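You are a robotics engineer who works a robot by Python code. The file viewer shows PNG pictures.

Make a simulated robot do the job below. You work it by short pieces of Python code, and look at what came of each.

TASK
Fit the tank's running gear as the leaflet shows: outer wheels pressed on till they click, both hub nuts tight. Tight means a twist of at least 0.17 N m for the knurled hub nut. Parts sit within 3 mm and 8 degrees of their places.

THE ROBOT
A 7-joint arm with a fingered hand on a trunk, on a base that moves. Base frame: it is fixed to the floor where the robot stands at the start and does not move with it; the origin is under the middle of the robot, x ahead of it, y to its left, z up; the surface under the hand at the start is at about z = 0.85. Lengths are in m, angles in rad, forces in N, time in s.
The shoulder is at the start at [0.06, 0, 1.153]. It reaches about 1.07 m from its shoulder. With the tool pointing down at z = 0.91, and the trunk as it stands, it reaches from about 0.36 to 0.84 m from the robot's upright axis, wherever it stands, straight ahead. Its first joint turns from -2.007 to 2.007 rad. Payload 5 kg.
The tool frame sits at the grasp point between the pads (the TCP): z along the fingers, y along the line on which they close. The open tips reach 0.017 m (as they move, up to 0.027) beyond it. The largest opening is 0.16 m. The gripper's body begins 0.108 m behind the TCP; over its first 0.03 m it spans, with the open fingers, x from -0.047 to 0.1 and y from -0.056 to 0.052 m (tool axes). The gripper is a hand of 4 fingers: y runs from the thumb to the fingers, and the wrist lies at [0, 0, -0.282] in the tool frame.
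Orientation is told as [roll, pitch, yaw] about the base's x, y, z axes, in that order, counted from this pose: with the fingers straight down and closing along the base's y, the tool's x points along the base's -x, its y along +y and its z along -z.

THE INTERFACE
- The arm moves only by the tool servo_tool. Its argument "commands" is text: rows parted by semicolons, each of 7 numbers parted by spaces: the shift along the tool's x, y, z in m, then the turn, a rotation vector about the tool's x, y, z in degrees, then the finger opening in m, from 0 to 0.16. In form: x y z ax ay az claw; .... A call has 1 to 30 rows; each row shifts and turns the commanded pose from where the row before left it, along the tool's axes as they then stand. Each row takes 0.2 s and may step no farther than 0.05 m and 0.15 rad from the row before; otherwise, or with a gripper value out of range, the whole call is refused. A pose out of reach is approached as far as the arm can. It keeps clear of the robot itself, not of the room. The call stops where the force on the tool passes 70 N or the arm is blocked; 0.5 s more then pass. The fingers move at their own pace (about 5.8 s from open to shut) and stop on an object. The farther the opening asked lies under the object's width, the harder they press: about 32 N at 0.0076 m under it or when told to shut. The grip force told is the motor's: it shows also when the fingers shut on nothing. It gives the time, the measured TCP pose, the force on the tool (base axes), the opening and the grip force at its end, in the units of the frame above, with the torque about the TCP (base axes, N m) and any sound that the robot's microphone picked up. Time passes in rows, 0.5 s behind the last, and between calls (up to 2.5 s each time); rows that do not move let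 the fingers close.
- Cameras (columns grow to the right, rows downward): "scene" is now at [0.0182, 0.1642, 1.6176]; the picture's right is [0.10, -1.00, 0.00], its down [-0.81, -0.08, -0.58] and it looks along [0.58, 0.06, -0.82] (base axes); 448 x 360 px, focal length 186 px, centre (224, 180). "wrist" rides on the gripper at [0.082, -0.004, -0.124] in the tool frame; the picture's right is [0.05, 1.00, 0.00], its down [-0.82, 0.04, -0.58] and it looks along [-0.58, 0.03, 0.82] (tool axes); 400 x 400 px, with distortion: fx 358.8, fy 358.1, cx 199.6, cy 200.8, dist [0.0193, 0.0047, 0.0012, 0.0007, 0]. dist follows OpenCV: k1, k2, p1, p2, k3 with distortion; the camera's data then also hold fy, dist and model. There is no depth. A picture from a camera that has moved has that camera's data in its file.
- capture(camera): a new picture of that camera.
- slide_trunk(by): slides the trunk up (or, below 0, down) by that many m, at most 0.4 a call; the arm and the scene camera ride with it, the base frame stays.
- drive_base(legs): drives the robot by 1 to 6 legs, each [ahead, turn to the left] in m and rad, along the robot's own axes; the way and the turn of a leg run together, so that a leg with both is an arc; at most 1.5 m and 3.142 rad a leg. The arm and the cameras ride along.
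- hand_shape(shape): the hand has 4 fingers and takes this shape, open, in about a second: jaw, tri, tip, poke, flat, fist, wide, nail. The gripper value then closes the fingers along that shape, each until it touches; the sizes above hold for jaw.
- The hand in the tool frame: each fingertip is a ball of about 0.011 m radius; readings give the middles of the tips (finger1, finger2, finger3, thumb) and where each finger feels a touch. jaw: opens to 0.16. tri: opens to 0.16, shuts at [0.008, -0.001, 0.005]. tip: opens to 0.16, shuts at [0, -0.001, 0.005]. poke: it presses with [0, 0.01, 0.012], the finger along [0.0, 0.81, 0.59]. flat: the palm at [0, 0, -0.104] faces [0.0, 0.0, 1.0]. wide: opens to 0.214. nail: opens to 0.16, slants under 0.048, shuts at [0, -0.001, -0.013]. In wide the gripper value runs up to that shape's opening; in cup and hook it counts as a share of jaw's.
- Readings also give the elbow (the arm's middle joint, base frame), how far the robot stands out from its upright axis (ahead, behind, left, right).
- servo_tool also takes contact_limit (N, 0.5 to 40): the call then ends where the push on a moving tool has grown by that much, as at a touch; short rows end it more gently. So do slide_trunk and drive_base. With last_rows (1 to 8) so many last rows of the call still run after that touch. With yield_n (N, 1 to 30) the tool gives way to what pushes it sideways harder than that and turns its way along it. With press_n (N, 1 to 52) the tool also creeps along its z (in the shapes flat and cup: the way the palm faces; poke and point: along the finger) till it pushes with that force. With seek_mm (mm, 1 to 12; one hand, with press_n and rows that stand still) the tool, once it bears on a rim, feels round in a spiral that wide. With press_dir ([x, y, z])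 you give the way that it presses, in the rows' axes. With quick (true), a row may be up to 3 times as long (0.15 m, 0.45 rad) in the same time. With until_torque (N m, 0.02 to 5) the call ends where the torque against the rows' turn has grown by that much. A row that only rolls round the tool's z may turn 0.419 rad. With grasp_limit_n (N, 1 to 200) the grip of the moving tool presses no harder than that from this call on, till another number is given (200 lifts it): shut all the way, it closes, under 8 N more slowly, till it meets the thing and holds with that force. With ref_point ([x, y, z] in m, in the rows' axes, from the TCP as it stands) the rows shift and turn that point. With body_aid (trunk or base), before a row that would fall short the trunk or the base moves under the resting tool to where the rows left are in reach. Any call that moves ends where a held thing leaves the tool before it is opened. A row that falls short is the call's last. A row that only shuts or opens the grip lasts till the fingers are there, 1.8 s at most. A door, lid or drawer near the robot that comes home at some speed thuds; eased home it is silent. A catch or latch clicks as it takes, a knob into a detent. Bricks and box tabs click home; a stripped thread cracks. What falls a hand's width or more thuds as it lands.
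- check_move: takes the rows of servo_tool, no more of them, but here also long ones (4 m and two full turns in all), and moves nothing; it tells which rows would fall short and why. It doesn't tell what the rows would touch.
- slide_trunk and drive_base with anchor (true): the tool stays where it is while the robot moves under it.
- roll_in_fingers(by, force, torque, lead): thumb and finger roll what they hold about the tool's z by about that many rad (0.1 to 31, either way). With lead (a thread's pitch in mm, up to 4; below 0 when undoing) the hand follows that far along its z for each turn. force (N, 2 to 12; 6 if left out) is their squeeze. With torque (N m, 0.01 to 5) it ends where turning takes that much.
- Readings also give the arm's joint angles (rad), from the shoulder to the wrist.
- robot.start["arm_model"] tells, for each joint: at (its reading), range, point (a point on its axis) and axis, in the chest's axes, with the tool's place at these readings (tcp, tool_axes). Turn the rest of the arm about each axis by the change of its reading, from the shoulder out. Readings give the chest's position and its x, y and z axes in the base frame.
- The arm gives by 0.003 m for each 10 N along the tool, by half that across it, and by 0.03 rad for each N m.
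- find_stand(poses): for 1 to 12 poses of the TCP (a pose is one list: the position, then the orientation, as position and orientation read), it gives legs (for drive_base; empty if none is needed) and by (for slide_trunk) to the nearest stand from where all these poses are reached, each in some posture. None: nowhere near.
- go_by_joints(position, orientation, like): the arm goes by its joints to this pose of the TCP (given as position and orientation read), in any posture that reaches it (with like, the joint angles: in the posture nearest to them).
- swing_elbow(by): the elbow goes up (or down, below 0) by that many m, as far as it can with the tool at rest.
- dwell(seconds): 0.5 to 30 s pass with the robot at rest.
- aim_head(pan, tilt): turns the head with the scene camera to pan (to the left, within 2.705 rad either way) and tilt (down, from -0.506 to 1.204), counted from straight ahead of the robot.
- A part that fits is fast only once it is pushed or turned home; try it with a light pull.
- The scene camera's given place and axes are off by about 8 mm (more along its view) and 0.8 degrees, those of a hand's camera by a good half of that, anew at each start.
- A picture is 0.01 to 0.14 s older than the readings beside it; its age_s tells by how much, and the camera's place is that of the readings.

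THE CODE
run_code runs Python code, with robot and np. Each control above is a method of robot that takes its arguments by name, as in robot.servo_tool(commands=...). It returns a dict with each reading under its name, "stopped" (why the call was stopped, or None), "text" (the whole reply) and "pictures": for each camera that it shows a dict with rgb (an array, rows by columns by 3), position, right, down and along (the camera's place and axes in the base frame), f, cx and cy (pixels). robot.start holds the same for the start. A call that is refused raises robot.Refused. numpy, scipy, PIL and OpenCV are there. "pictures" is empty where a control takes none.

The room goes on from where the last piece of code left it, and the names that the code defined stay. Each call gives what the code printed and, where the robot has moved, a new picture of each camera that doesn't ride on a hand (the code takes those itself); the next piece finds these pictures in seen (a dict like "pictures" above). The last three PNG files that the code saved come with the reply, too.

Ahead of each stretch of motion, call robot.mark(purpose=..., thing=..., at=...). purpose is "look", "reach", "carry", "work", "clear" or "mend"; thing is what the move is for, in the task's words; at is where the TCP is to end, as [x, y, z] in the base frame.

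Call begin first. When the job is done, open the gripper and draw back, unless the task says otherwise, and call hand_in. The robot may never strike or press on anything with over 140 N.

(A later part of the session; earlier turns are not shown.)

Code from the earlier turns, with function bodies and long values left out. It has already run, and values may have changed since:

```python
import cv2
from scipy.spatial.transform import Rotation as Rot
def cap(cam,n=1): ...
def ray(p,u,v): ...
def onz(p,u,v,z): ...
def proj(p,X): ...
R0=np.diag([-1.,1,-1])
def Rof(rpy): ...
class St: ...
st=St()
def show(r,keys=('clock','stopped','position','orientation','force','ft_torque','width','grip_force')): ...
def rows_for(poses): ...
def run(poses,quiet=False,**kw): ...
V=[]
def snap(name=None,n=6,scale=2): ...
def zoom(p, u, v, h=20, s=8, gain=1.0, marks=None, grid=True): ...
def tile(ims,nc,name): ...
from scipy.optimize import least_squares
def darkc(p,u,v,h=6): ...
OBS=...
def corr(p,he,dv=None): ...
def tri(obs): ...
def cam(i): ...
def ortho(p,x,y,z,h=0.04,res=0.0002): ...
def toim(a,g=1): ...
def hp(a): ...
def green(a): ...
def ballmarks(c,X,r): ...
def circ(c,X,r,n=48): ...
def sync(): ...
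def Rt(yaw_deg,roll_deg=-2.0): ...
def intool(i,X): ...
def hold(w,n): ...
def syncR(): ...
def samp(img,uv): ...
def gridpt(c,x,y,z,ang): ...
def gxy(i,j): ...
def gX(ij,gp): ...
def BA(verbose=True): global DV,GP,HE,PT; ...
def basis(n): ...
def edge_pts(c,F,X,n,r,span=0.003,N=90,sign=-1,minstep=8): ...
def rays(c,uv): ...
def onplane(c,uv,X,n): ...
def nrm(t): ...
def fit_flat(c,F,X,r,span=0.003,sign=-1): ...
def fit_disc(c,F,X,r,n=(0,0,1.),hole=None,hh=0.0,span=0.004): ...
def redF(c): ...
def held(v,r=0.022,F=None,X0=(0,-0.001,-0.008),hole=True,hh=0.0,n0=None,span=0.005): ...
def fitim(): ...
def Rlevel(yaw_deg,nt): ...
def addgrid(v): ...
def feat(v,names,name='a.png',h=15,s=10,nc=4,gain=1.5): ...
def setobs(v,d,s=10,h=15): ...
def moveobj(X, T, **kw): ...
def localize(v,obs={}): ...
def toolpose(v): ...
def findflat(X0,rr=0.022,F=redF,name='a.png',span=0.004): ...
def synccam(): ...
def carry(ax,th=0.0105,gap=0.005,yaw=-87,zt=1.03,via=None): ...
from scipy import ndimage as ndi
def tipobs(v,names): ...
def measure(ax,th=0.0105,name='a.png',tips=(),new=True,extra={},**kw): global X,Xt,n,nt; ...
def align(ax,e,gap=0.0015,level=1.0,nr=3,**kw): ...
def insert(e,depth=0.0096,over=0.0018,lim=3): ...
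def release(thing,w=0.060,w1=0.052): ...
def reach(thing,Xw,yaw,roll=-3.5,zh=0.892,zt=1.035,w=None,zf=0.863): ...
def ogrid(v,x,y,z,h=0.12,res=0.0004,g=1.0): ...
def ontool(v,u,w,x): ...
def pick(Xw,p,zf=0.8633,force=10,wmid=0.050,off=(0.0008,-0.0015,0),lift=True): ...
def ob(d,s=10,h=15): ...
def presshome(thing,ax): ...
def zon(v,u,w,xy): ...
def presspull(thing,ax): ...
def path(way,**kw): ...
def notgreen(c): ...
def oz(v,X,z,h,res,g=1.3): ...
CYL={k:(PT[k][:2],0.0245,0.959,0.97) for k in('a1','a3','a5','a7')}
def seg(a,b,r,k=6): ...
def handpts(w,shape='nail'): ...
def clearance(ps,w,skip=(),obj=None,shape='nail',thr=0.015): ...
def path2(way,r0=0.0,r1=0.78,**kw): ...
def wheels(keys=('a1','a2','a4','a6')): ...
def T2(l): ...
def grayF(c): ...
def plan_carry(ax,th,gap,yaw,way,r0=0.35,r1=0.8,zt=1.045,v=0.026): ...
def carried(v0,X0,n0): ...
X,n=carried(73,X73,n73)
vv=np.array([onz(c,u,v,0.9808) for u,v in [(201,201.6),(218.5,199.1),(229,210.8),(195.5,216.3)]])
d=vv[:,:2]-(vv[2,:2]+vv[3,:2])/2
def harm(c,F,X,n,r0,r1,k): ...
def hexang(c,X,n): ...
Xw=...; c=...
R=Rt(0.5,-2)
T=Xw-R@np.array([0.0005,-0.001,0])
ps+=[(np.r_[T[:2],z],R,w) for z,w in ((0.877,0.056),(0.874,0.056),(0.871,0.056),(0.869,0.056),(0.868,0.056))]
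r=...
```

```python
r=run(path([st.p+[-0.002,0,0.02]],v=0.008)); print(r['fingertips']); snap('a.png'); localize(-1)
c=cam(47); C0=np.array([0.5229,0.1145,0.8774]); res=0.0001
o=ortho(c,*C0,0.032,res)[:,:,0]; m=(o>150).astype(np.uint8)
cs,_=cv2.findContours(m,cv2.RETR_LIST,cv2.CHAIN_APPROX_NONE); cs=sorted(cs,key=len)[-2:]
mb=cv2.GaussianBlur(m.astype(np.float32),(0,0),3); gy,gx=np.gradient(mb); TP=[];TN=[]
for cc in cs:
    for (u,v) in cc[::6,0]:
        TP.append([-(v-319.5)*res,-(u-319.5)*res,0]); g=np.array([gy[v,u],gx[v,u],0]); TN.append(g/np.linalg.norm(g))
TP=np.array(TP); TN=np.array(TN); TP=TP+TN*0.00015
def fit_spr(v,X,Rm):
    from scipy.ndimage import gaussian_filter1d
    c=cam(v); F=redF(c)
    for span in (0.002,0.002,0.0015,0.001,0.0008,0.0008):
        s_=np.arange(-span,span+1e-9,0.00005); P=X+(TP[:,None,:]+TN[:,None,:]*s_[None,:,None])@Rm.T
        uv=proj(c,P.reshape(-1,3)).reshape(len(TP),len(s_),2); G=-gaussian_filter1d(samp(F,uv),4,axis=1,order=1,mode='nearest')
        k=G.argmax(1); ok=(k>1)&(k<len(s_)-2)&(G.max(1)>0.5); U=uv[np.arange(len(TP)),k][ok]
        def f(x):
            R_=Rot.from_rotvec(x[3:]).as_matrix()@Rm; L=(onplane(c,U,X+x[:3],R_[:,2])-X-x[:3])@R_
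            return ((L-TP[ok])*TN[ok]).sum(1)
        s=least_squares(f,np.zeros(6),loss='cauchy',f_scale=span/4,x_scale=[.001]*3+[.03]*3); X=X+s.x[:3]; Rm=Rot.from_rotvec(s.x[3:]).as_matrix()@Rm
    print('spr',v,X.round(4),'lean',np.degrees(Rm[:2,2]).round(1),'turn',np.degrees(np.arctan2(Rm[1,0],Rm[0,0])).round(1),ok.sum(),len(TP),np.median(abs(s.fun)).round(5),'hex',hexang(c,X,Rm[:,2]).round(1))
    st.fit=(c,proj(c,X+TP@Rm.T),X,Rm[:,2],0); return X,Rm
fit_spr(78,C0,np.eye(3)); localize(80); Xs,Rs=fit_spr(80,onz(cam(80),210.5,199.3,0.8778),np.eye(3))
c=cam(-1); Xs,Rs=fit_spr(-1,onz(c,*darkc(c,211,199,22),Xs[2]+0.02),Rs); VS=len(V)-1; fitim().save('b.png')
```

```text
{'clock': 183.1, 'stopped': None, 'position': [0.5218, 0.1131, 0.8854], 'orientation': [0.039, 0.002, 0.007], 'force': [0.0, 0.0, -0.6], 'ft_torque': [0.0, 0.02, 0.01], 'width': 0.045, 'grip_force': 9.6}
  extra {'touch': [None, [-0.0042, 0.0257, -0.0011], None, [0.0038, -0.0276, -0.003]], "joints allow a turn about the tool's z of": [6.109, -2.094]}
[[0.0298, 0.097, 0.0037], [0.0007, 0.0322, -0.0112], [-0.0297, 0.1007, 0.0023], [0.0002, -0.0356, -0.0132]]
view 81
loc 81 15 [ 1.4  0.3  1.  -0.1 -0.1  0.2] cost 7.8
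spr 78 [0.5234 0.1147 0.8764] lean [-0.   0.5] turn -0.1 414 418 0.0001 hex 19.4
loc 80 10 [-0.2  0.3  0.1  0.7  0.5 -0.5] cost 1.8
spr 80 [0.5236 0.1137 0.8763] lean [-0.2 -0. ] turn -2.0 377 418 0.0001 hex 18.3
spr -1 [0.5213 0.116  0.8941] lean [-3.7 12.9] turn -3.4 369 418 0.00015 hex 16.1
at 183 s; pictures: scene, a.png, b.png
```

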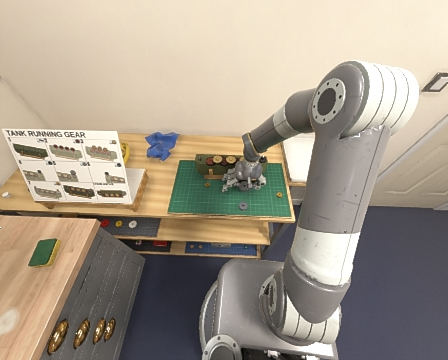

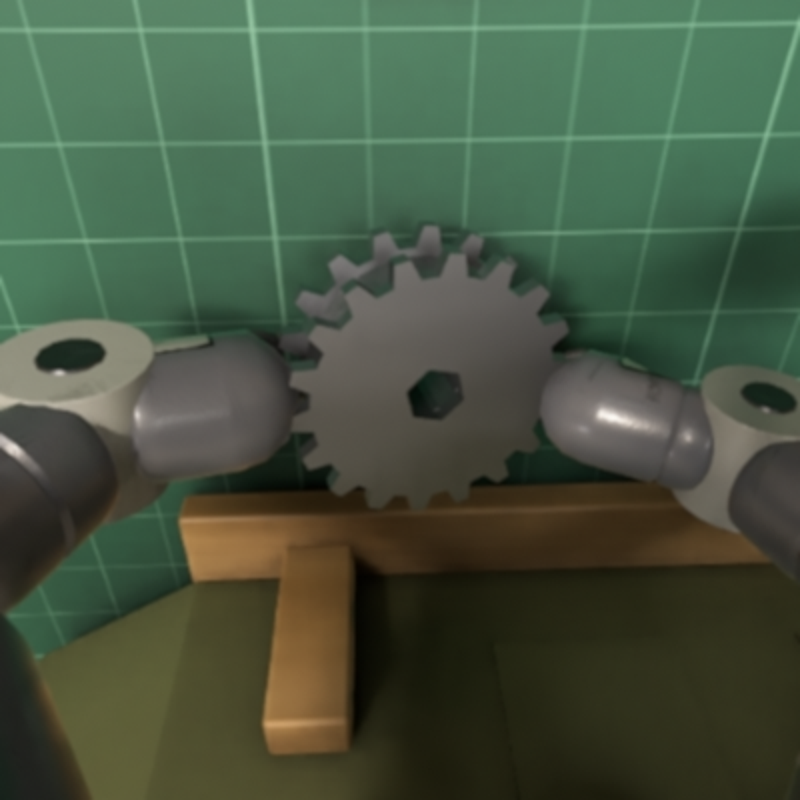

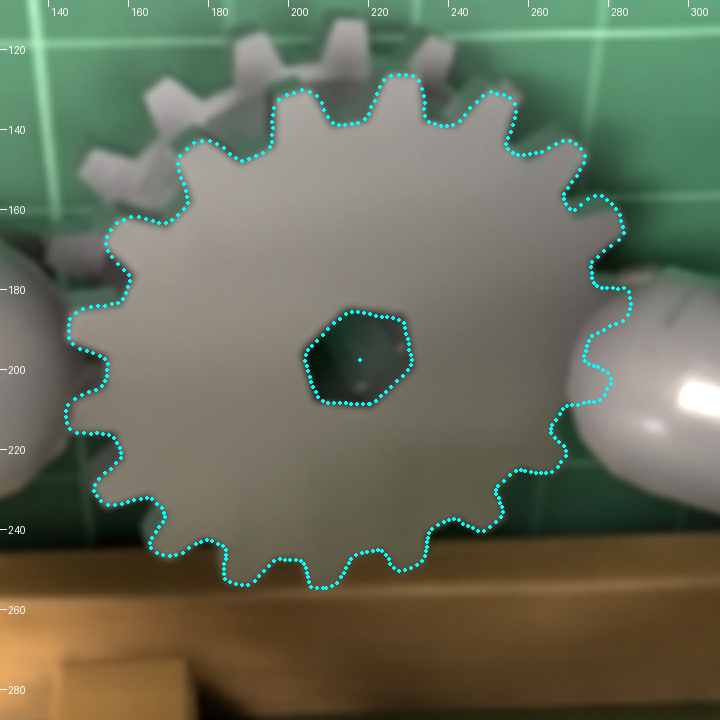

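```python
TP=TP-TN*0.00018
fit_spr(78,C0,np.eye(3)); Xs,Rs=fit_spr(VS,Xs,Rs)
r=robot.dwell(seconds=1); st.last=r; show(r); print(r['fingertips']); snap('a.png'); localize(-1); Xs,Rs=fit_spr(-1,Xs,Rs); VS=len(V)-1
synccam(); xt=st.R.T@(Xs-st.p); Rst=st.R.T@Rs
TURN=33.2-20.3-60
Rg=Rot.from_euler('z',TURN,degrees=True).as_matrix(); R=Rg@Rst.T; T=PT['sR']+[0,0,0.018+0.005]-R@xt
print(Rot.from_matrix(R@R0).as_euler('xyz',degrees=True),T)
ps=path2([[0.512,0.113,0.93],[0.512,0.111,1.055],np.r_[T[:2],1.055],T],R=R,v=0.026,blend=0.04,r0=0.4,r1=0.85)
clearance(ps,0.045,skip=('spr',),obj=(0.028,0.012))
sv=st.p,st.R; st.p,st.R=T,R; clearance([(T-[0,0,0.034],R,0)],0.045,skip=('spr',)); st.p,st.R=sv
```

```text
spr 78 [0.5228 0.1145 0.8775] lean [-0.2  0.4] turn -0.1 413 418 0.0001 hex 19.4
spr 81 [0.5208 0.1159 0.8949] lean [-3.8 12.8] turn -3.4 368 418 0.0001 hex 16.2
{'clock': 184.1, 'stopped': None, 'position': [0.5219, 0.1131, 0.8853], 'orientation': [0.039, 0.002, 0.007], 'force': [0.5, 0.8, -1.2], 'ft_torque': [0.01, 0.02, 0.01], 'width': 0.0452, 'grip_force': 10.3}
  extra {'mean force': [-0.07, -0.2, -1.2], 'touch': [None, [-0.0044, 0.0259, -0.0003], None, [0.0038, -0.0274, -0.003]]}
[[0.0297, 0.0955, 0.0038], [0.0007, 0.0322, -0.0112], [-0.0305, 0.0954, 0.0042], [0.0002, -0.0356, -0.0132]]
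view 82
loc 82 15 [ 1.4  0.3  0.9 -0.1 -0.1  0.1] cost 7.7
spr -1 [0.5208 0.1159 0.8948] lean [-3.9 12.9] turn -3.3 365 418 0.0001 hex 16.1
[ 15.24748469   3.85980838 -42.27621347] [0.63667085 0.04092645 1.00709858]
clearance {'a5': (0.0149, 0, [-0.03, 0.052, -0.084]), 'a4': (0.0133, 0, [-0.03, 0.068, -0.078]), 'cradle': (0.0097, 0, [-0.03, 0.095, 0.005])}
clearance {'sR': (0.0125, 0, [0.0, 0.034, -0.011]), 'spacer': (0.0078, 0, [0.0, -0.036, -0.013]), 'hull': (0.0124, 0, [0.0, -0.036, -0.013])}
at 184 s; pictures: scene, a.png
```

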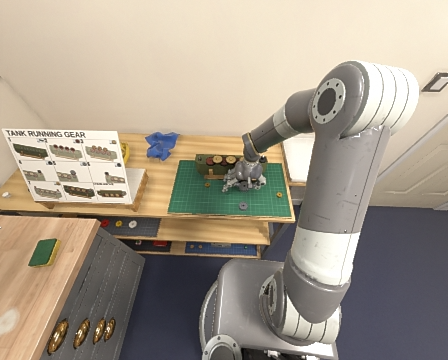

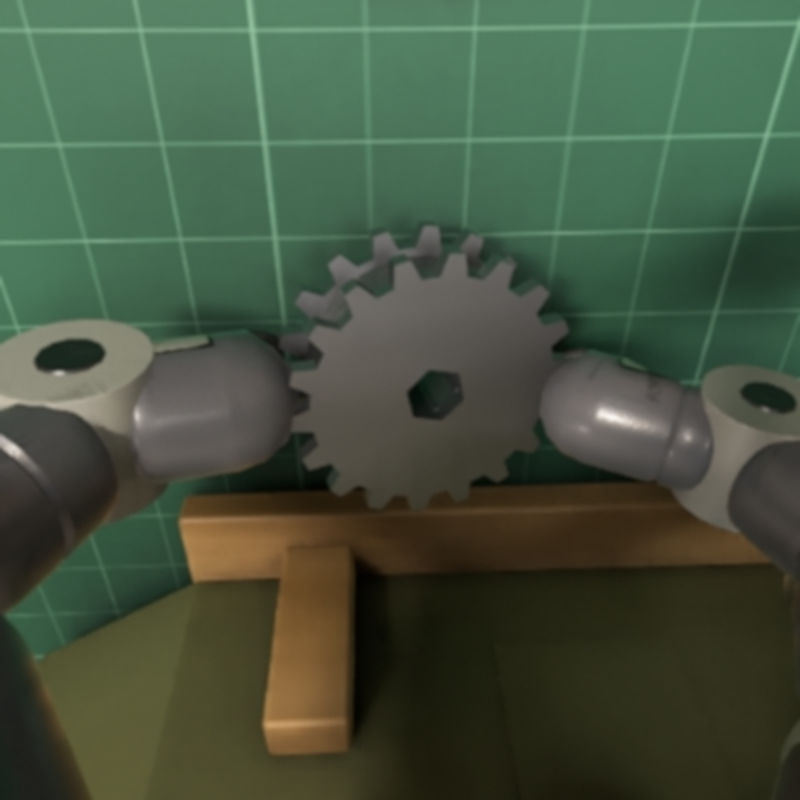

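```python
robot.mark(purpose='carry',thing='drive sprocket',at=[0.6367,0.0409,0.973])
r=run(ps); print(r['fingertips'])
PT['w7']=np.r_[PT['a7'][:2],0.9695]
def carriedR(v0,X0,R0_):
    c0,c1=cam(v0),cam(-1); C0_=np.stack([c0['right'],c0['down'],c0['along']],1); C1=np.stack([c1['right'],c1['down'],c1['along']],1)
    return c1['position']+C1@C0_.T@(X0-c0['position']),C1@C0_.T@R0_
def mspr(extra=None):
    global Xs,Rs,VS,X,n
    if extra is None: snap('a.png'); localize(-1)
    else: localize(-1,extra)
    Xs,Rs=fit_spr(-1,*carriedR(VS,Xs,Rs)); VS=len(V)-1; X,n=Xs,Rs[:,2]
    e=X-0.018*n-PT['sR']; print('bottom-axle',(e*1000).round(1),'top',((X-PT['sR'])*1000).round(1)); return e
e=mspr(); feat(-1,['a7','sR'],'b.png'); fitim().save('c.png')
```

```text
{'clock': 187.9, 'stopped': None, 'position': [0.6355, 0.0398, 1.007], 'orientation': [0.267, 0.073, -0.736], 'force': [-0.2, -0.3, -1.4], 'ft_torque': [-0.02, -0.02, 0.02], 'width': 0.0452, 'grip_force': 10.4}
  extra {'touch': [None, [-0.0041, 0.0259, -0.001], None, [0.0043, -0.0275, -0.0041]], "joints allow a turn about the tool's z of": [5.934, -2.443]}
[[0.0295, 0.0936, 0.0033], [-0.0001, 0.0304, -0.0121], [-0.0305, 0.0954, 0.0042], [0.0002, -0.0356, -0.0132]]
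view 83
loc 83 13 [ 0.5 -0.2 -0.1 -0.2 -0.8  0.9] cost 2.9
spr -1 [0.6343 0.039  1.0149] lean [-0.3 -1.1] turn -47.0 207 418 0.0001 hex 33.1
bottom-axle [-1.4 -1.1  4. ] top [-1.5 -1.5 22. ]
at 188 s; pictures: scene, a.png, b.png, c.png
```

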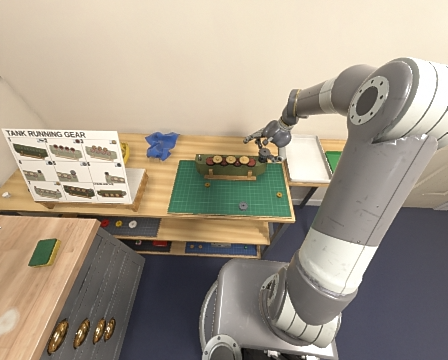

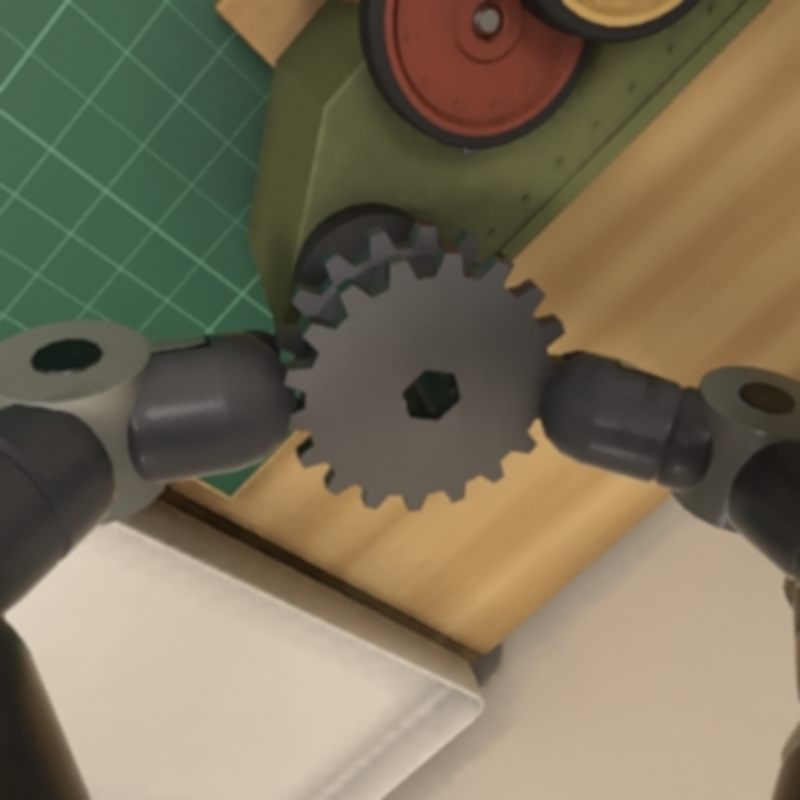

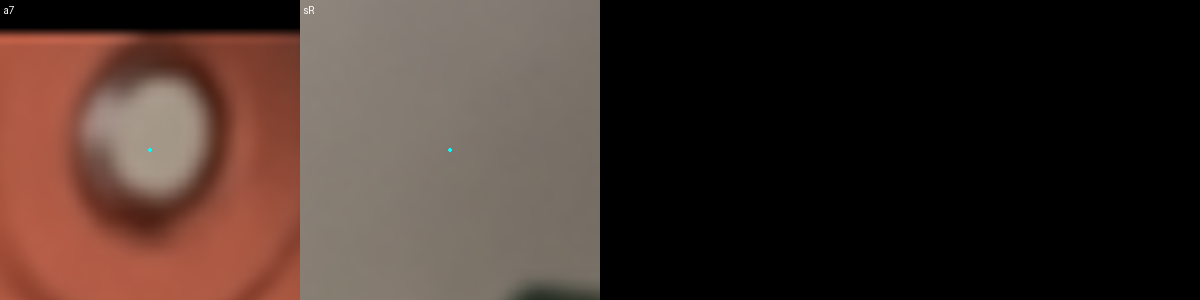

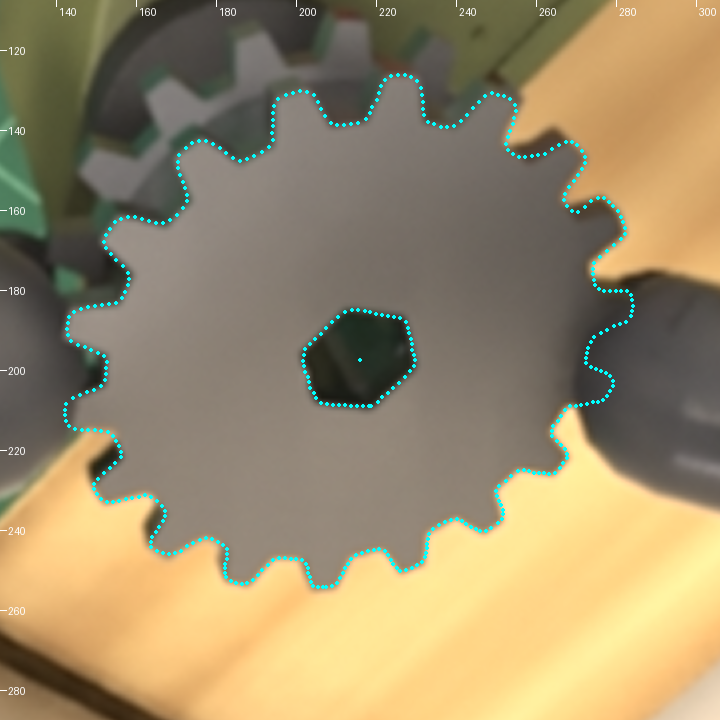

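```python
def tipblob(v,k,ch=1,thr=0.85):
    c=cam(v); u,w=proj(c,PT[k])[0]; a=np.array(zoom(c,u,w,15,4,1,None,False)).astype(float)[:,:,ch]
    pk=np.median(a[54:67,54:67]); m=(np.abs(a-pk)<(1-thr)*pk).astype(np.uint8)
    m=cv2.morphologyEx(m,cv2.MORPH_OPEN,cv2.getStructuringElement(cv2.MORPH_ELLIPSE,(25,25)))
    L,_=ndi.label(m)
    if L[60,60]==0: return {}
    y,x=ndi.center_of_mass(L==L[60,60]); print(k,'resid',round(x/4-15,1),round(y/4-15,1)); return {k:(u-15+x/4,w-15+y/4)}
e=mspr(ob(dict(a7=(161,135))))
def align2(ax,e,gap,dyaw=0.0,nr=5,lim=3,level=1.0):
    B=ax+e; p,_=toolpose(-1); rv=np.cross(n,[0,0,1.])*level+[0,0,np.radians(dyaw)]; ps=[]
    for f,g in zip(np.minimum(1,np.arange(1,nr+1)/2),(np.arange(1,nr+1)/nr)**1.3):
        D=Rot.from_rotvec(rv*f).as_matrix()
        ps.append((st.p+(D@(p-B)-(p-B))-np.array([e[0]*f,e[1]*f,(e[2]-gap)*g]),D@st.R,st.w))
    return run(ps,contact_limit=lim)
align2(PT['sR'],e,-0.0085); e=mspr(); tipblob(-1,'a7'); feat(-1,['a7','sR'],'b.png')
```

```text
loc 83 13 [ 0.7 -0.7 -0.7  2.  -0.2  0.2] cost 5.5
spr -1 [0.6345 0.0384 1.0144] lean [-0.2 -1.3] turn -47.0 207 418 0.0001 hex 33.1
bottom-axle [-1.2 -1.6  3.4] top [-1.3 -2.  21.4]
{'clock': 189.2, 'stopped': None, 'position': [0.6378, 0.042, 0.9944], 'orientation': [0.251, 0.054, -0.737], 'force': [-0.8, -1.1, -0.5], 'ft_torque': [0.01, -0.03, -0.03], 'width': 0.0452, 'grip_force': 10.3}
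  extra {'touch': [None, [-0.0045, 0.0261, -0.0011], None, [0.0042, -0.028, -0.0042]], "joints allow a turn about the tool's z of": [5.934, -2.443]}
view 84
loc 84 13 [ 0.5  0.4 -0.4  1.1 -0.8  0.7] cost 3.9
spr -1 [0.6366 0.0414 1.0036] lean [-0.5  0.1] turn -47.0 221 418 0.0001 hex 33.1
bottom-axle [ 1.   1.  -7.3] top [ 0.8  1.  10.7]
a7 resid 1.0 -1.0
at 189 s; pictures: scene, a.png, b.png
```

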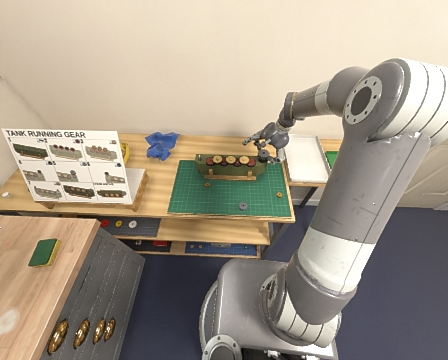

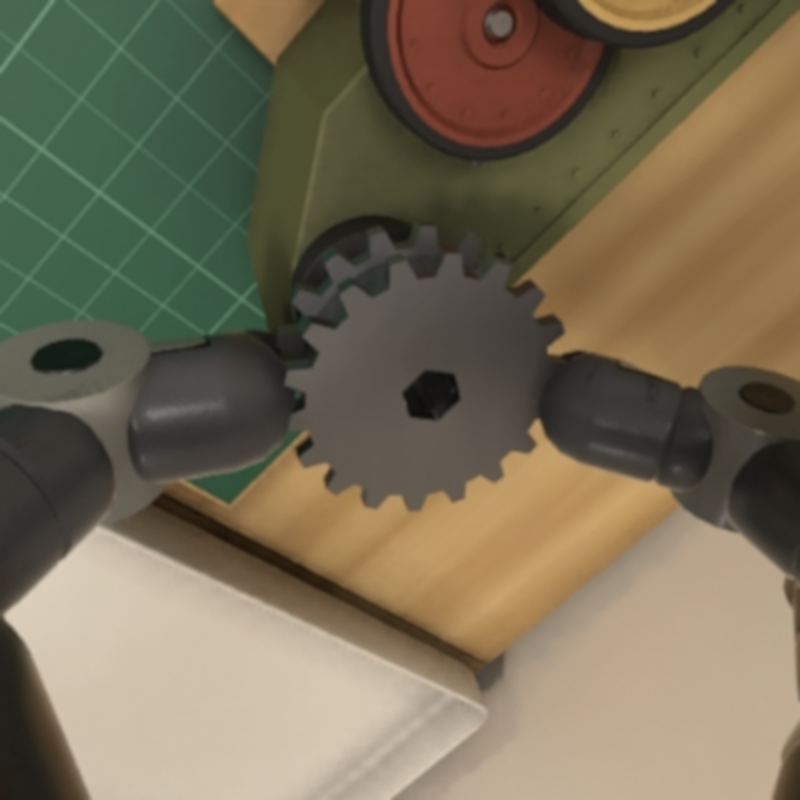

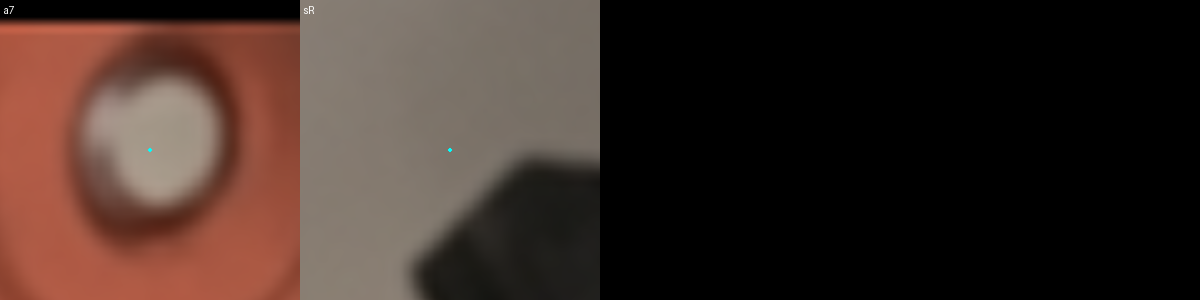

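```python
e=mspr(ob(dict(a7=(166,139))))
align2(PT['sR'],e*[0.8,0.8,1],-0.013,nr=6,lim=3,level=0); e=mspr(); o=tipblob(-1,'a7')
if o: e=mspr(o)
```

```text
loc 84 13 [ 0.6 -0.1 -1.1  3.1 -1.   0.7] cost 6.1
spr -1 [0.6366 0.0409 1.0029] lean [-0.5 -0. ] turn -47.0 221 418 0.0001 hex 33.1
bottom-axle [ 1.   0.5 -8. ] top [ 0.9  0.5 10. ]
{'clock': 190.6, 'stopped': None, 'position': [0.6373, 0.0416, 0.9904], 'orientation': [0.251, 0.054, -0.737], 'force': [0.0, 0.0, -1.5], 'ft_torque': [-0.03, 0.0, 0.0], 'width': 0.0456, 'grip_force': 9.9}
  extra {'touch': [None, [-0.0033, 0.0248, -0.0021], None, [0.0023, -0.0281, -0.0066]], "joints allow a turn about the tool's z of": [5.934, -2.443]}
view 85
loc 85 13 [-0.2  0.4 -0.2  0.7  0.1 -0.1] cost 2.7
spr -1 [0.6343 0.0399 0.9986] lean [-1.7 -0.8] turn -47.3 224 418 0.0001 hex 35.1
bottom-axle [ -1.   -0.3 -12.3] top [-1.5 -0.5  5.7]
a7 resid 0.1 -1.5
loc 85 13 [ 0.1  0.  -0.3  2.5  1.6 -1.2] cost 4.2
spr -1 [0.6346 0.0395 0.9985] lean [-1.6 -0.9] turn -47.4 224 418 0.0001 hex 35.1
bottom-axle [ -0.7  -0.6 -12.4] top [-1.2 -0.9  5.6]
at 191 s; pictures: scene, a.png
```

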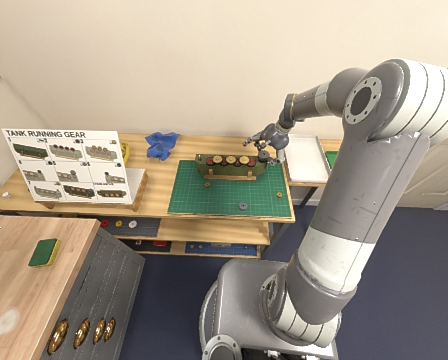

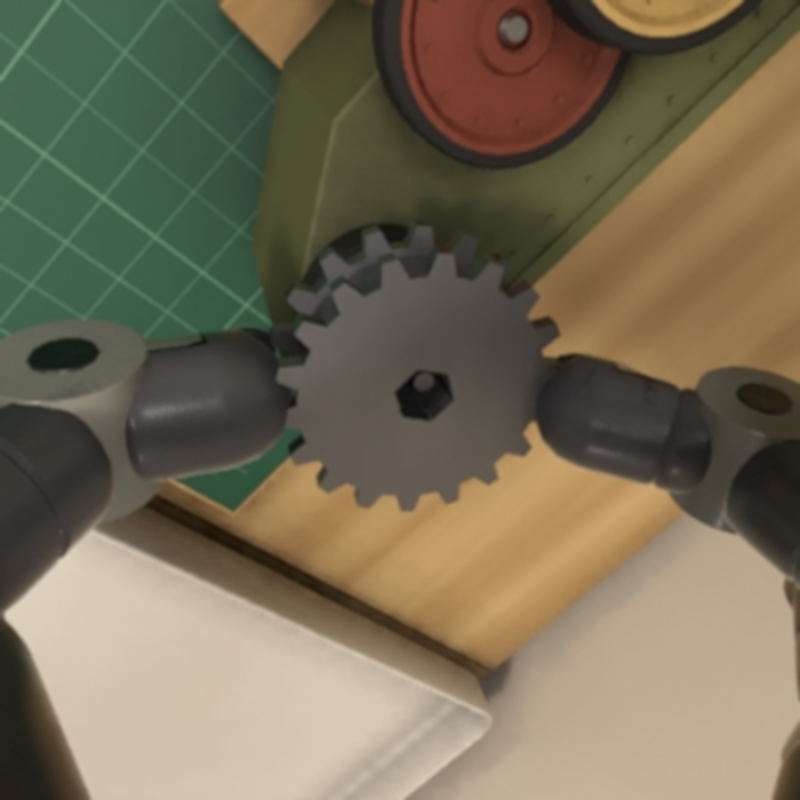

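```python
o2=dict(o); o2['sR']=(423.7/2-.25,381.7/2-.25); print(proj(cam(-1),PT['sR']),o2['sR'])
e=mspr(o2)
align2(PT['sR'],e*[0.8,0.8,1],-0.018,nr=6,lim=3,level=0.9); e=mspr(); o=tipblob(-1,'a7')
if o: e=mspr(o)
feat(-1,['a7','sR'],'b.png',h=20)
```

```text
[[211.55368809 190.4111992 ]] (211.6, 190.6)
loc 85 13 [ 0.1  0.1 -0.4  2.2  1.5 -1.3] cost 4.2
spr -1 [0.6346 0.0396 0.9984] lean [-1.6 -0.9] turn -47.4 224 418 0.0001 hex 35.1
bottom-axle [ -0.7  -0.6 -12.5] top [-1.2 -0.9  5.5]
{'clock': 191.9, 'stopped': "stopped in row 4: the force on the tool changed by as much as was asked; the commanded pose now lies on the row's line, as far along as the tool got", 'position': [0.6387, 0.0403, 0.9892], 'orientation': [0.225, 0.065, -0.74], 'force': [1.1, -0.1, -0.8], 'ft_torque': [0.05, -0.02, 0.02], 'width': 0.046, 'grip_force': 9.9}
  extra {'touch': [None, [-0.0034, 0.0254, -0.0025], None, [0.0021, -0.0281, -0.008]], "joints allow a turn about the tool's z of": [5.934, -2.443], 'stopped in row 4': "the force on the tool changed by as much as was asked; the commanded pose now lies on the row's line, as far along as the tool got"}
view 86
loc 86 13 [-0.   0.5 -0.8  1.3 -0.2 -0.1] cost 4.6
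spr -1 [0.6356 0.0405 0.9973] lean [-0.9  0.4] turn -47.6 221 418 0.0001 hex 32.6
bottom-axle [  0.1  -0.1 -13.6] top [-0.1  0.1  4.4]
a7 resid 1.7 -1.3
loc 86 13 [ 0.1 -0.  -1.5  3.3 -0.1 -0.3] cost 6.9
spr -1 [0.6357 0.0399 0.9966] lean [-0.9  0.2] turn -47.6 221 418 0.0001 hex 32.6
bottom-axle [  0.3  -0.6 -14.4] top [-0.  -0.5  3.6]
at 192 s; pictures: scene, a.png, b.png
```

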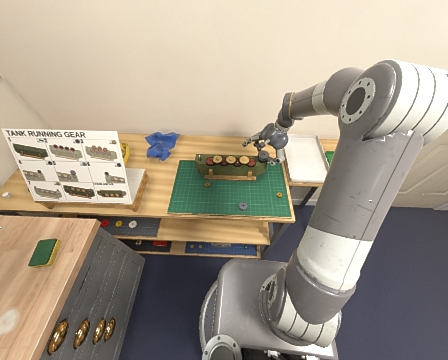

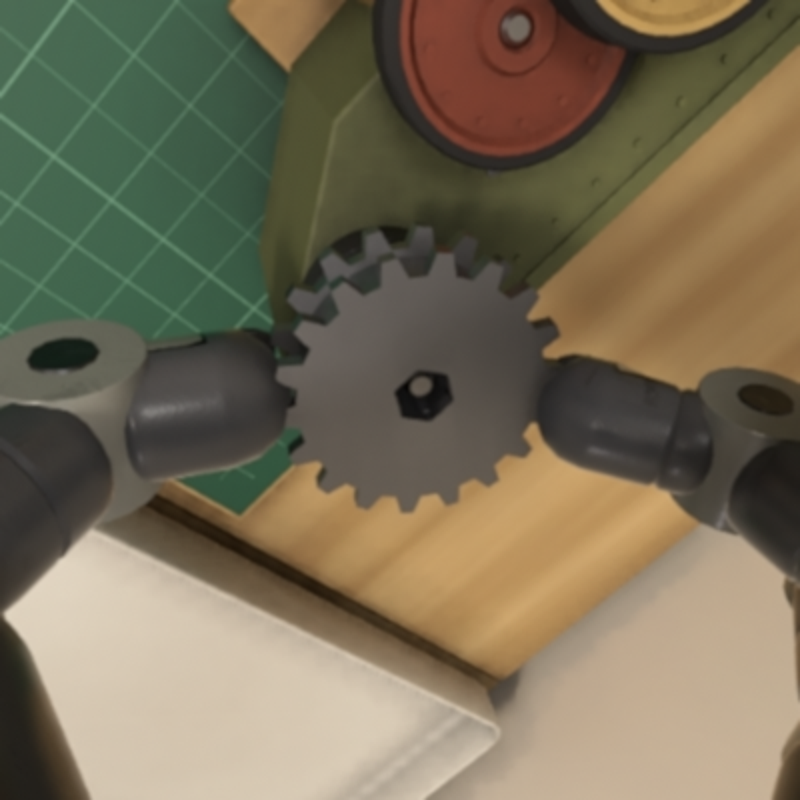

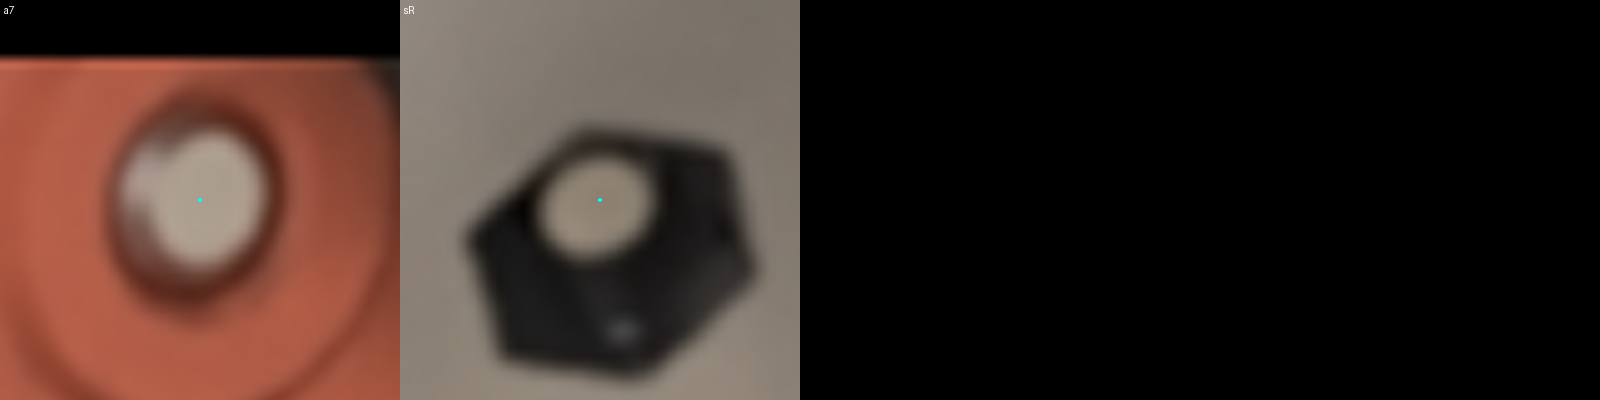

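```python
D=Rot.from_euler('z',0.5,degrees=True).as_matrix()
r=run([(st.p-[0,0,z],D@st.R,st.w) for z in (0.001,0.002,0.0035,0.005,0.007,0.009,0.011,0.013,0.015,0.017)],contact_limit=6)
e=mspr()
```

```text
{'clock': 194.3, 'stopped': None, 'position': [0.6384, 0.0427, 0.9738], 'orientation': [0.223, 0.062, -0.731], 'force': [-0.1, -1.0, 3.4], 'ft_torque': [0.02, -0.04, 0.0], 'width': 0.0456, 'grip_force': 9.5}
  extra {'touch': [None, [-0.0033, 0.0258, -0.0017], None, [0.0039, -0.0287, -0.0052]], "joints allow a turn about the tool's z of": [5.934, -2.443]}
view 87
loc 87 12 [ 0.4  1.1 -0.1  1.2 -0.6  0.3] cost 4.5
spr -1 [0.6362 0.0408 0.9818] lean [0.6 0.2] turn -46.9 234 418 0.0001 hex 34.2
bottom-axle [  0.3   0.3 -29.1] top [  0.4   0.3 -11.1]
at 194 s; pictures: scene, a.png
```

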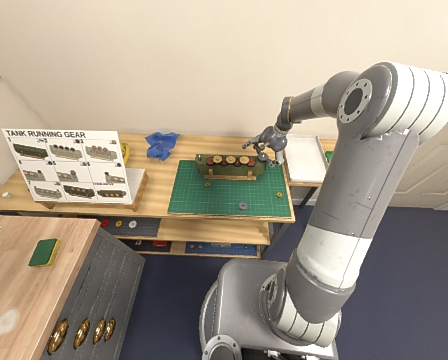

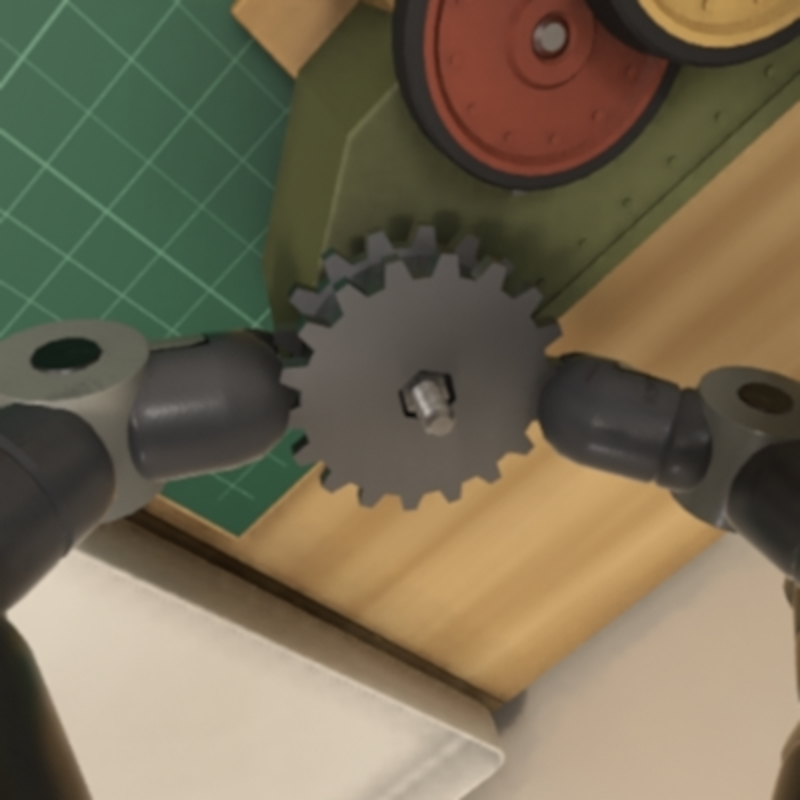

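```python
release('drive sprocket',w=0.063,w1=0.058); snap('b.png'); localize(-1); fit_spr(-1,Xs,Rs)
CYL['spr']=(PT['sR'][:2],0.028,0.964,0.9825); CYL['sR']=(PT['sR'][:2],0.004,0.956,0.993)
sync(); syncR(); R=Rt(-60,-3.5); T=PT['idl']-R@np.array([0.0005,-0.0015,0]); T[2]=0.90
ps=path2([[0.632,0.044,1.04],[0.44,0.11,1.035],T],R=R,w=0.050,v=0.032,blend=0.05,r0=0.05,r1=0.6)
if clearance(ps,0.05,skip=('idl','spr'))>0.006:
    robot.mark(purpose='reach',thing='idler wheel',at=[0.428,0.115,0.8675])
    r=run(ps); print(r['fingertips']); Xw,p,R=findflat(PT['idl'],rr=0.0201,span=0.003)
```

```text
{'clock': 195.6, 'stopped': None, 'position': [0.6379, 0.0425, 0.9938], 'orientation': [0.223, 0.062, -0.731], 'force': [0.3, 0.2, 0.4], 'ft_torque': [0.04, 0.04, 0.02], 'width': 0.0607, 'grip_force': 0.2}
  extra {"joints allow a turn about the tool's z of": [5.934, -2.443]}
view 88
loc 88 15 [-0.8  0.6 -0.1  0.8  0.7 -0.6] cost 4.2
spr -1 [0.6361 0.0409 0.9822] lean [0.5 0.3] turn -47.5 250 418 0.0001 hex 32.4
clearance {'a5': (0.0115, 10, [-0.03, 0.125, -0.015])}
{'clock': 198.8, 'stopped': None, 'position': [0.4282, 0.1145, 0.8982], 'orientation': [0.061, 0.002, -1.048], 'force': [-0.2, 0.4, -0.6], 'ft_torque': [-0.02, 0.01, 0.0], 'width': 0.0497, 'grip_force': 0.1}
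  extra {"joints allow a turn about the tool's z of": [5.236, -3.491]}
[[0.0298, 0.1255, -0.0148], [0.0006, 0.0349, -0.01], [-0.0308, 0.1246, -0.0142], [0.0001, -0.0386, -0.0126]]
view 89
loc 89 96 [ 0.9  0.3 -1.2  2.3  2.5  0.1] cost 21.8
part [0.4272 0.1143 0.875 ] r 0.0201 tcp [0.4288 0.1154 0.8983]
at 199 s; pictures: scene, b.png, a.png
```

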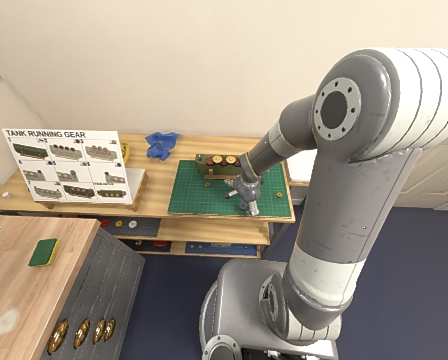

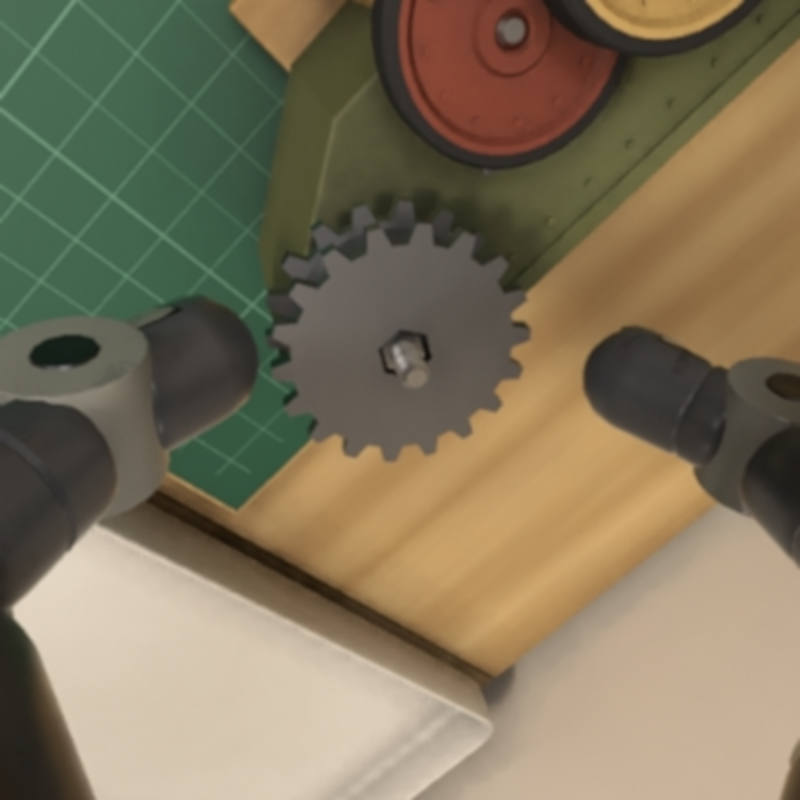

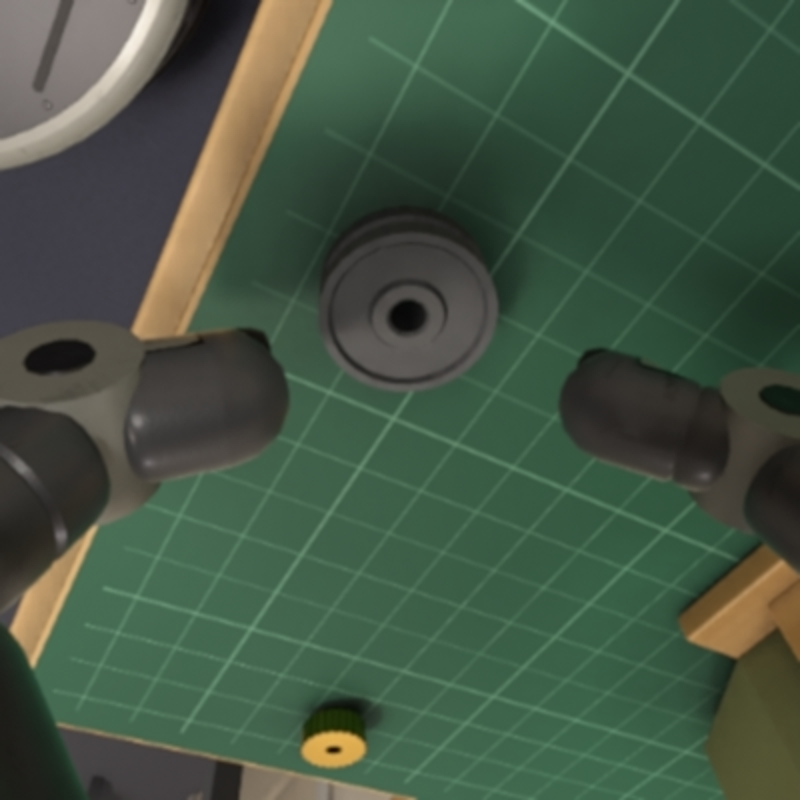

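```python
IK=dict(hole=False,X0=(0,-0.0005,-0.006),r=0.0201,F=grayF,span=0.003)
if pick(Xw,p,zf=0.867,wmid=0.047,off=(0.0005,-0.0015,0)):
    localize(-1); X,n,Xt,nt=held(-1,**IK); fitim().save('b.png')
```

```text
{'clock': 200.9, 'stopped': None, 'position': [0.4285, 0.1134, 0.8668], 'orientation': [0.061, 0.002, -1.048], 'force': [-0.4, -0.1, -0.9], 'ft_torque': [0.0, -0.01, 0.02], 'width': 0.0479, 'grip_force': 0.0}
  extra {"joints allow a turn about the tool's z of": [4.887, -3.491]}
[[0.0298, 0.1255, -0.0148], [-0.0001, 0.0338, -0.0115], [-0.0308, 0.1246, -0.0142], [-0.0001, -0.0352, -0.0138]]
view 90
{'clock': 202.6, 'stopped': None, 'position': [0.4287, 0.1149, 0.868], 'orientation': [0.061, 0.002, -1.05], 'force': [0.3, -0.4, 2.8], 'ft_torque': [0.0, -0.02, 0.0], 'width': 0.0342, 'grip_force': 5.4}
  extra {'mean force': [0.03, -0.09, 1.17], 'touch': [None, [-0.0002, 0.0188, -0.0062], None, [-0.0007, -0.021, -0.009]], "joints allow a turn about the tool's z of": [4.887, -3.491]}
[[0.0295, 0.1114, -0.0044], [0.0007, 0.0273, -0.0132], [-0.0302, 0.1112, -0.0039], [0.0, -0.0308, -0.0146]]
{'clock': 203.9, 'stopped': None, 'position': [0.4291, 0.1144, 0.8861], 'orientation': [0.061, 0.002, -1.05], 'force': [-0.1, 0.2, -0.4], 'ft_torque': [0.01, 0.01, -0.03], 'width': 0.03, 'grip_force': 9.6}
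  extra {'touch': [None, [-0.0008, 0.0189, -0.0007], None, [-0.0006, -0.0211, -0.0014]], "joints allow a turn about the tool's z of": [5.236, -3.491]}
[[0.0305, 0.1009, 0.0014], [0.0005, 0.0258, -0.0107], [-0.0301, 0.1046, 0.0001], [-0.0001, -0.0293, -0.0142]]
view 91
loc 91 80 [ 0.  -0.5  0.6  0.6  1.7  0.1] cost 18.7
view -1 X [0.4272 0.1145 0.8893] lean x,y deg [-0.9 -0.6] tool [ 0.0015 -0.0013 -0.0026] [0.1 2.3] err mm 0.05 73
at 204 s; pictures: scene, a.png, b.png
```

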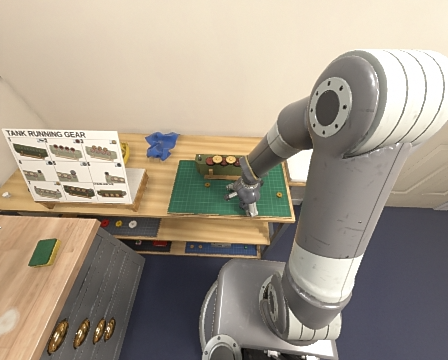

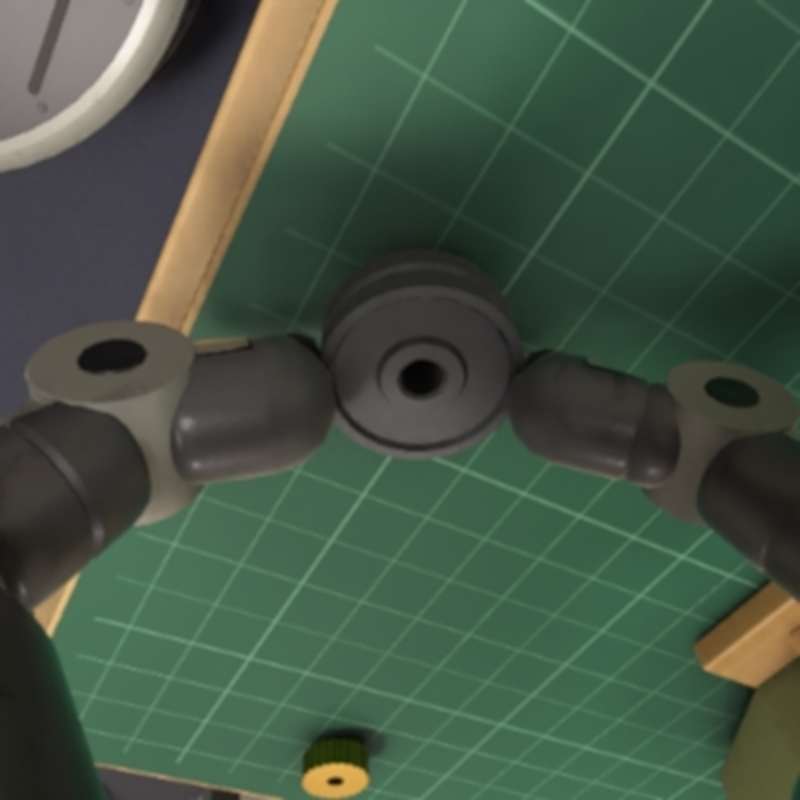

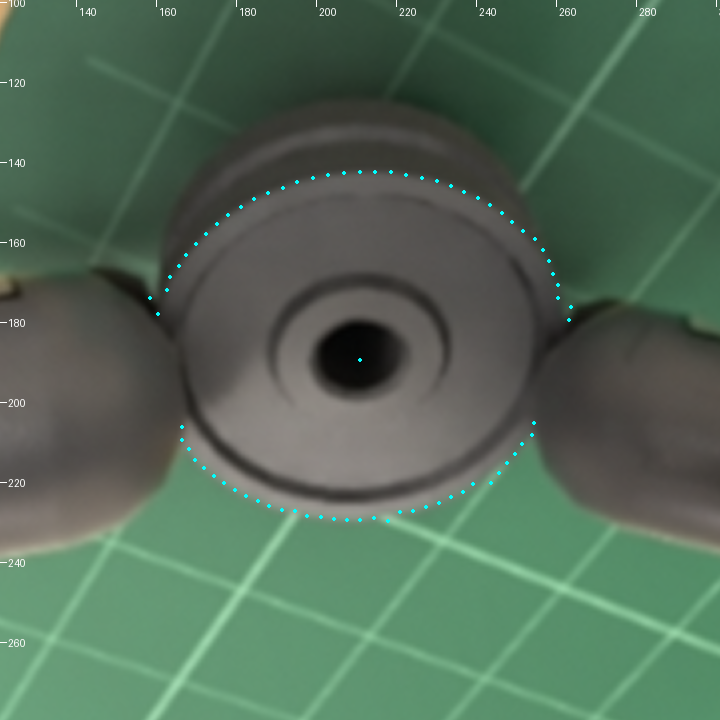

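```python
Xi,ni=X.copy(),n.copy(); VI=len(V)-1
print(tri([(cam(21),(313.4,52.3)),(cam(2),(279.3,191.0)),(cam(18),OBS[18]['sL'])]), proj(cam(21),PT['sL']))
for v in (19,20,21,22,2):
    c=cam(v); print(v,[np.round(np.r_[fit_flat(c,c['fl'][:,:,2],np.r_[PT['cL'][:2],z],0.008,0.002)],4) for z in (0.964,0.965)],np.round(np.r_[fit_flat(c,c['fl'][:,:,2],np.r_[PT['sL'][:2],0.979],0.004,0.001)],4))
ps=plan_carry(PT['sL'],0.0156,0.005,-83,[[0.432,0.15,1.045]],r0=0.25,r1=0.8,zt=1.05,v=0.028); print(len(ps))
if clearance(ps,0.031,skip=('idl',),obj=(0.02,0.013))>0.008:
    robot.mark(purpose='carry',thing='idler wheel',at=[0.61,0.336,0.977])
    r=run(ps); print(r['fingertips']); snap('a.png'); localize(-1)
    X,n=carried(VI,Xi,ni); print(X,n,(X-n*0.0156-PT['sL'])*1000)
    c=cam(-1); zoom(c,209,190,70,6,1.6,np.r_[circ(c,X,0.0201),circ(c,X,0.0045,16)]).save('b.png')
```

```text
[0.60841431 0.33618651 0.98837747] [[312.57856963  52.05932439]]
19 [array([0.6076, 0.3363, 0.964 , 0.008 ]), array([0.6071, 0.3364, 0.965 , 0.0079])] [0.6077 0.3362 0.979  0.0041]
20 [array([0.608 , 0.3362, 0.964 , 0.008 ]), array([0.6076, 0.3363, 0.965 , 0.008 ])] [0.6083 0.3361 0.979  0.0041]
21 [array([0.6077, 0.3363, 0.964 , 0.008 ]), array([0.6072, 0.3364, 0.965 , 0.0079])] [0.6078 0.3363 0.979  0.004 ]
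22 [array([0.6083, 0.3353, 0.964 , 0.008 ]), array([0.6078, 0.3354, 0.965 , 0.0079])] [0.6084 0.3353 0.979  0.004 ]
2 [array([0.6079, 0.3364, 0.964 , 0.0081]), array([0.6076, 0.337 , 0.965 , 0.0081])] [0.6081 0.3367 0.979  0.0039]
20
clearance {'a5': (0.0138, 3, [-0.03, 0.125, -0.015]), 'sL': (0.0147, 19, [-0.0, -0.02, 0.013])}
{'clock': 208.4, 'stopped': None, 'position': [0.6082, 0.3356, 1.0057], 'orientation': [0.044, -0.004, -1.446], 'force': [0.1, 1.2, -0.8], 'ft_torque': [0.0, 0.02, -0.01], 'width': 0.03, 'grip_force': 10.2}
  extra {'touch': [None, [-0.0004, 0.0188, -0.0008], None, [0.0002, -0.0195, -0.0024]], "joints allow a turn about the tool's z of": [4.538, -3.491]}
[[0.0296, 0.094, 0.0048], [0.0005, 0.0258, -0.0107], [-0.0302, 0.0971, 0.0041], [-0.0001, -0.0293, -0.0142]]
view 92
loc 92 37 [-1.2 -0.1 -0.3  0.5  1.1 -1.5] cost 7.7
[0.60827434 0.33571994 1.00867832] [-0.00240149  0.00325942  0.9999918 ] [-0.19254087 -0.45811025  4.95273371]
at 208 s; pictures: scene, a.png, b.png
```

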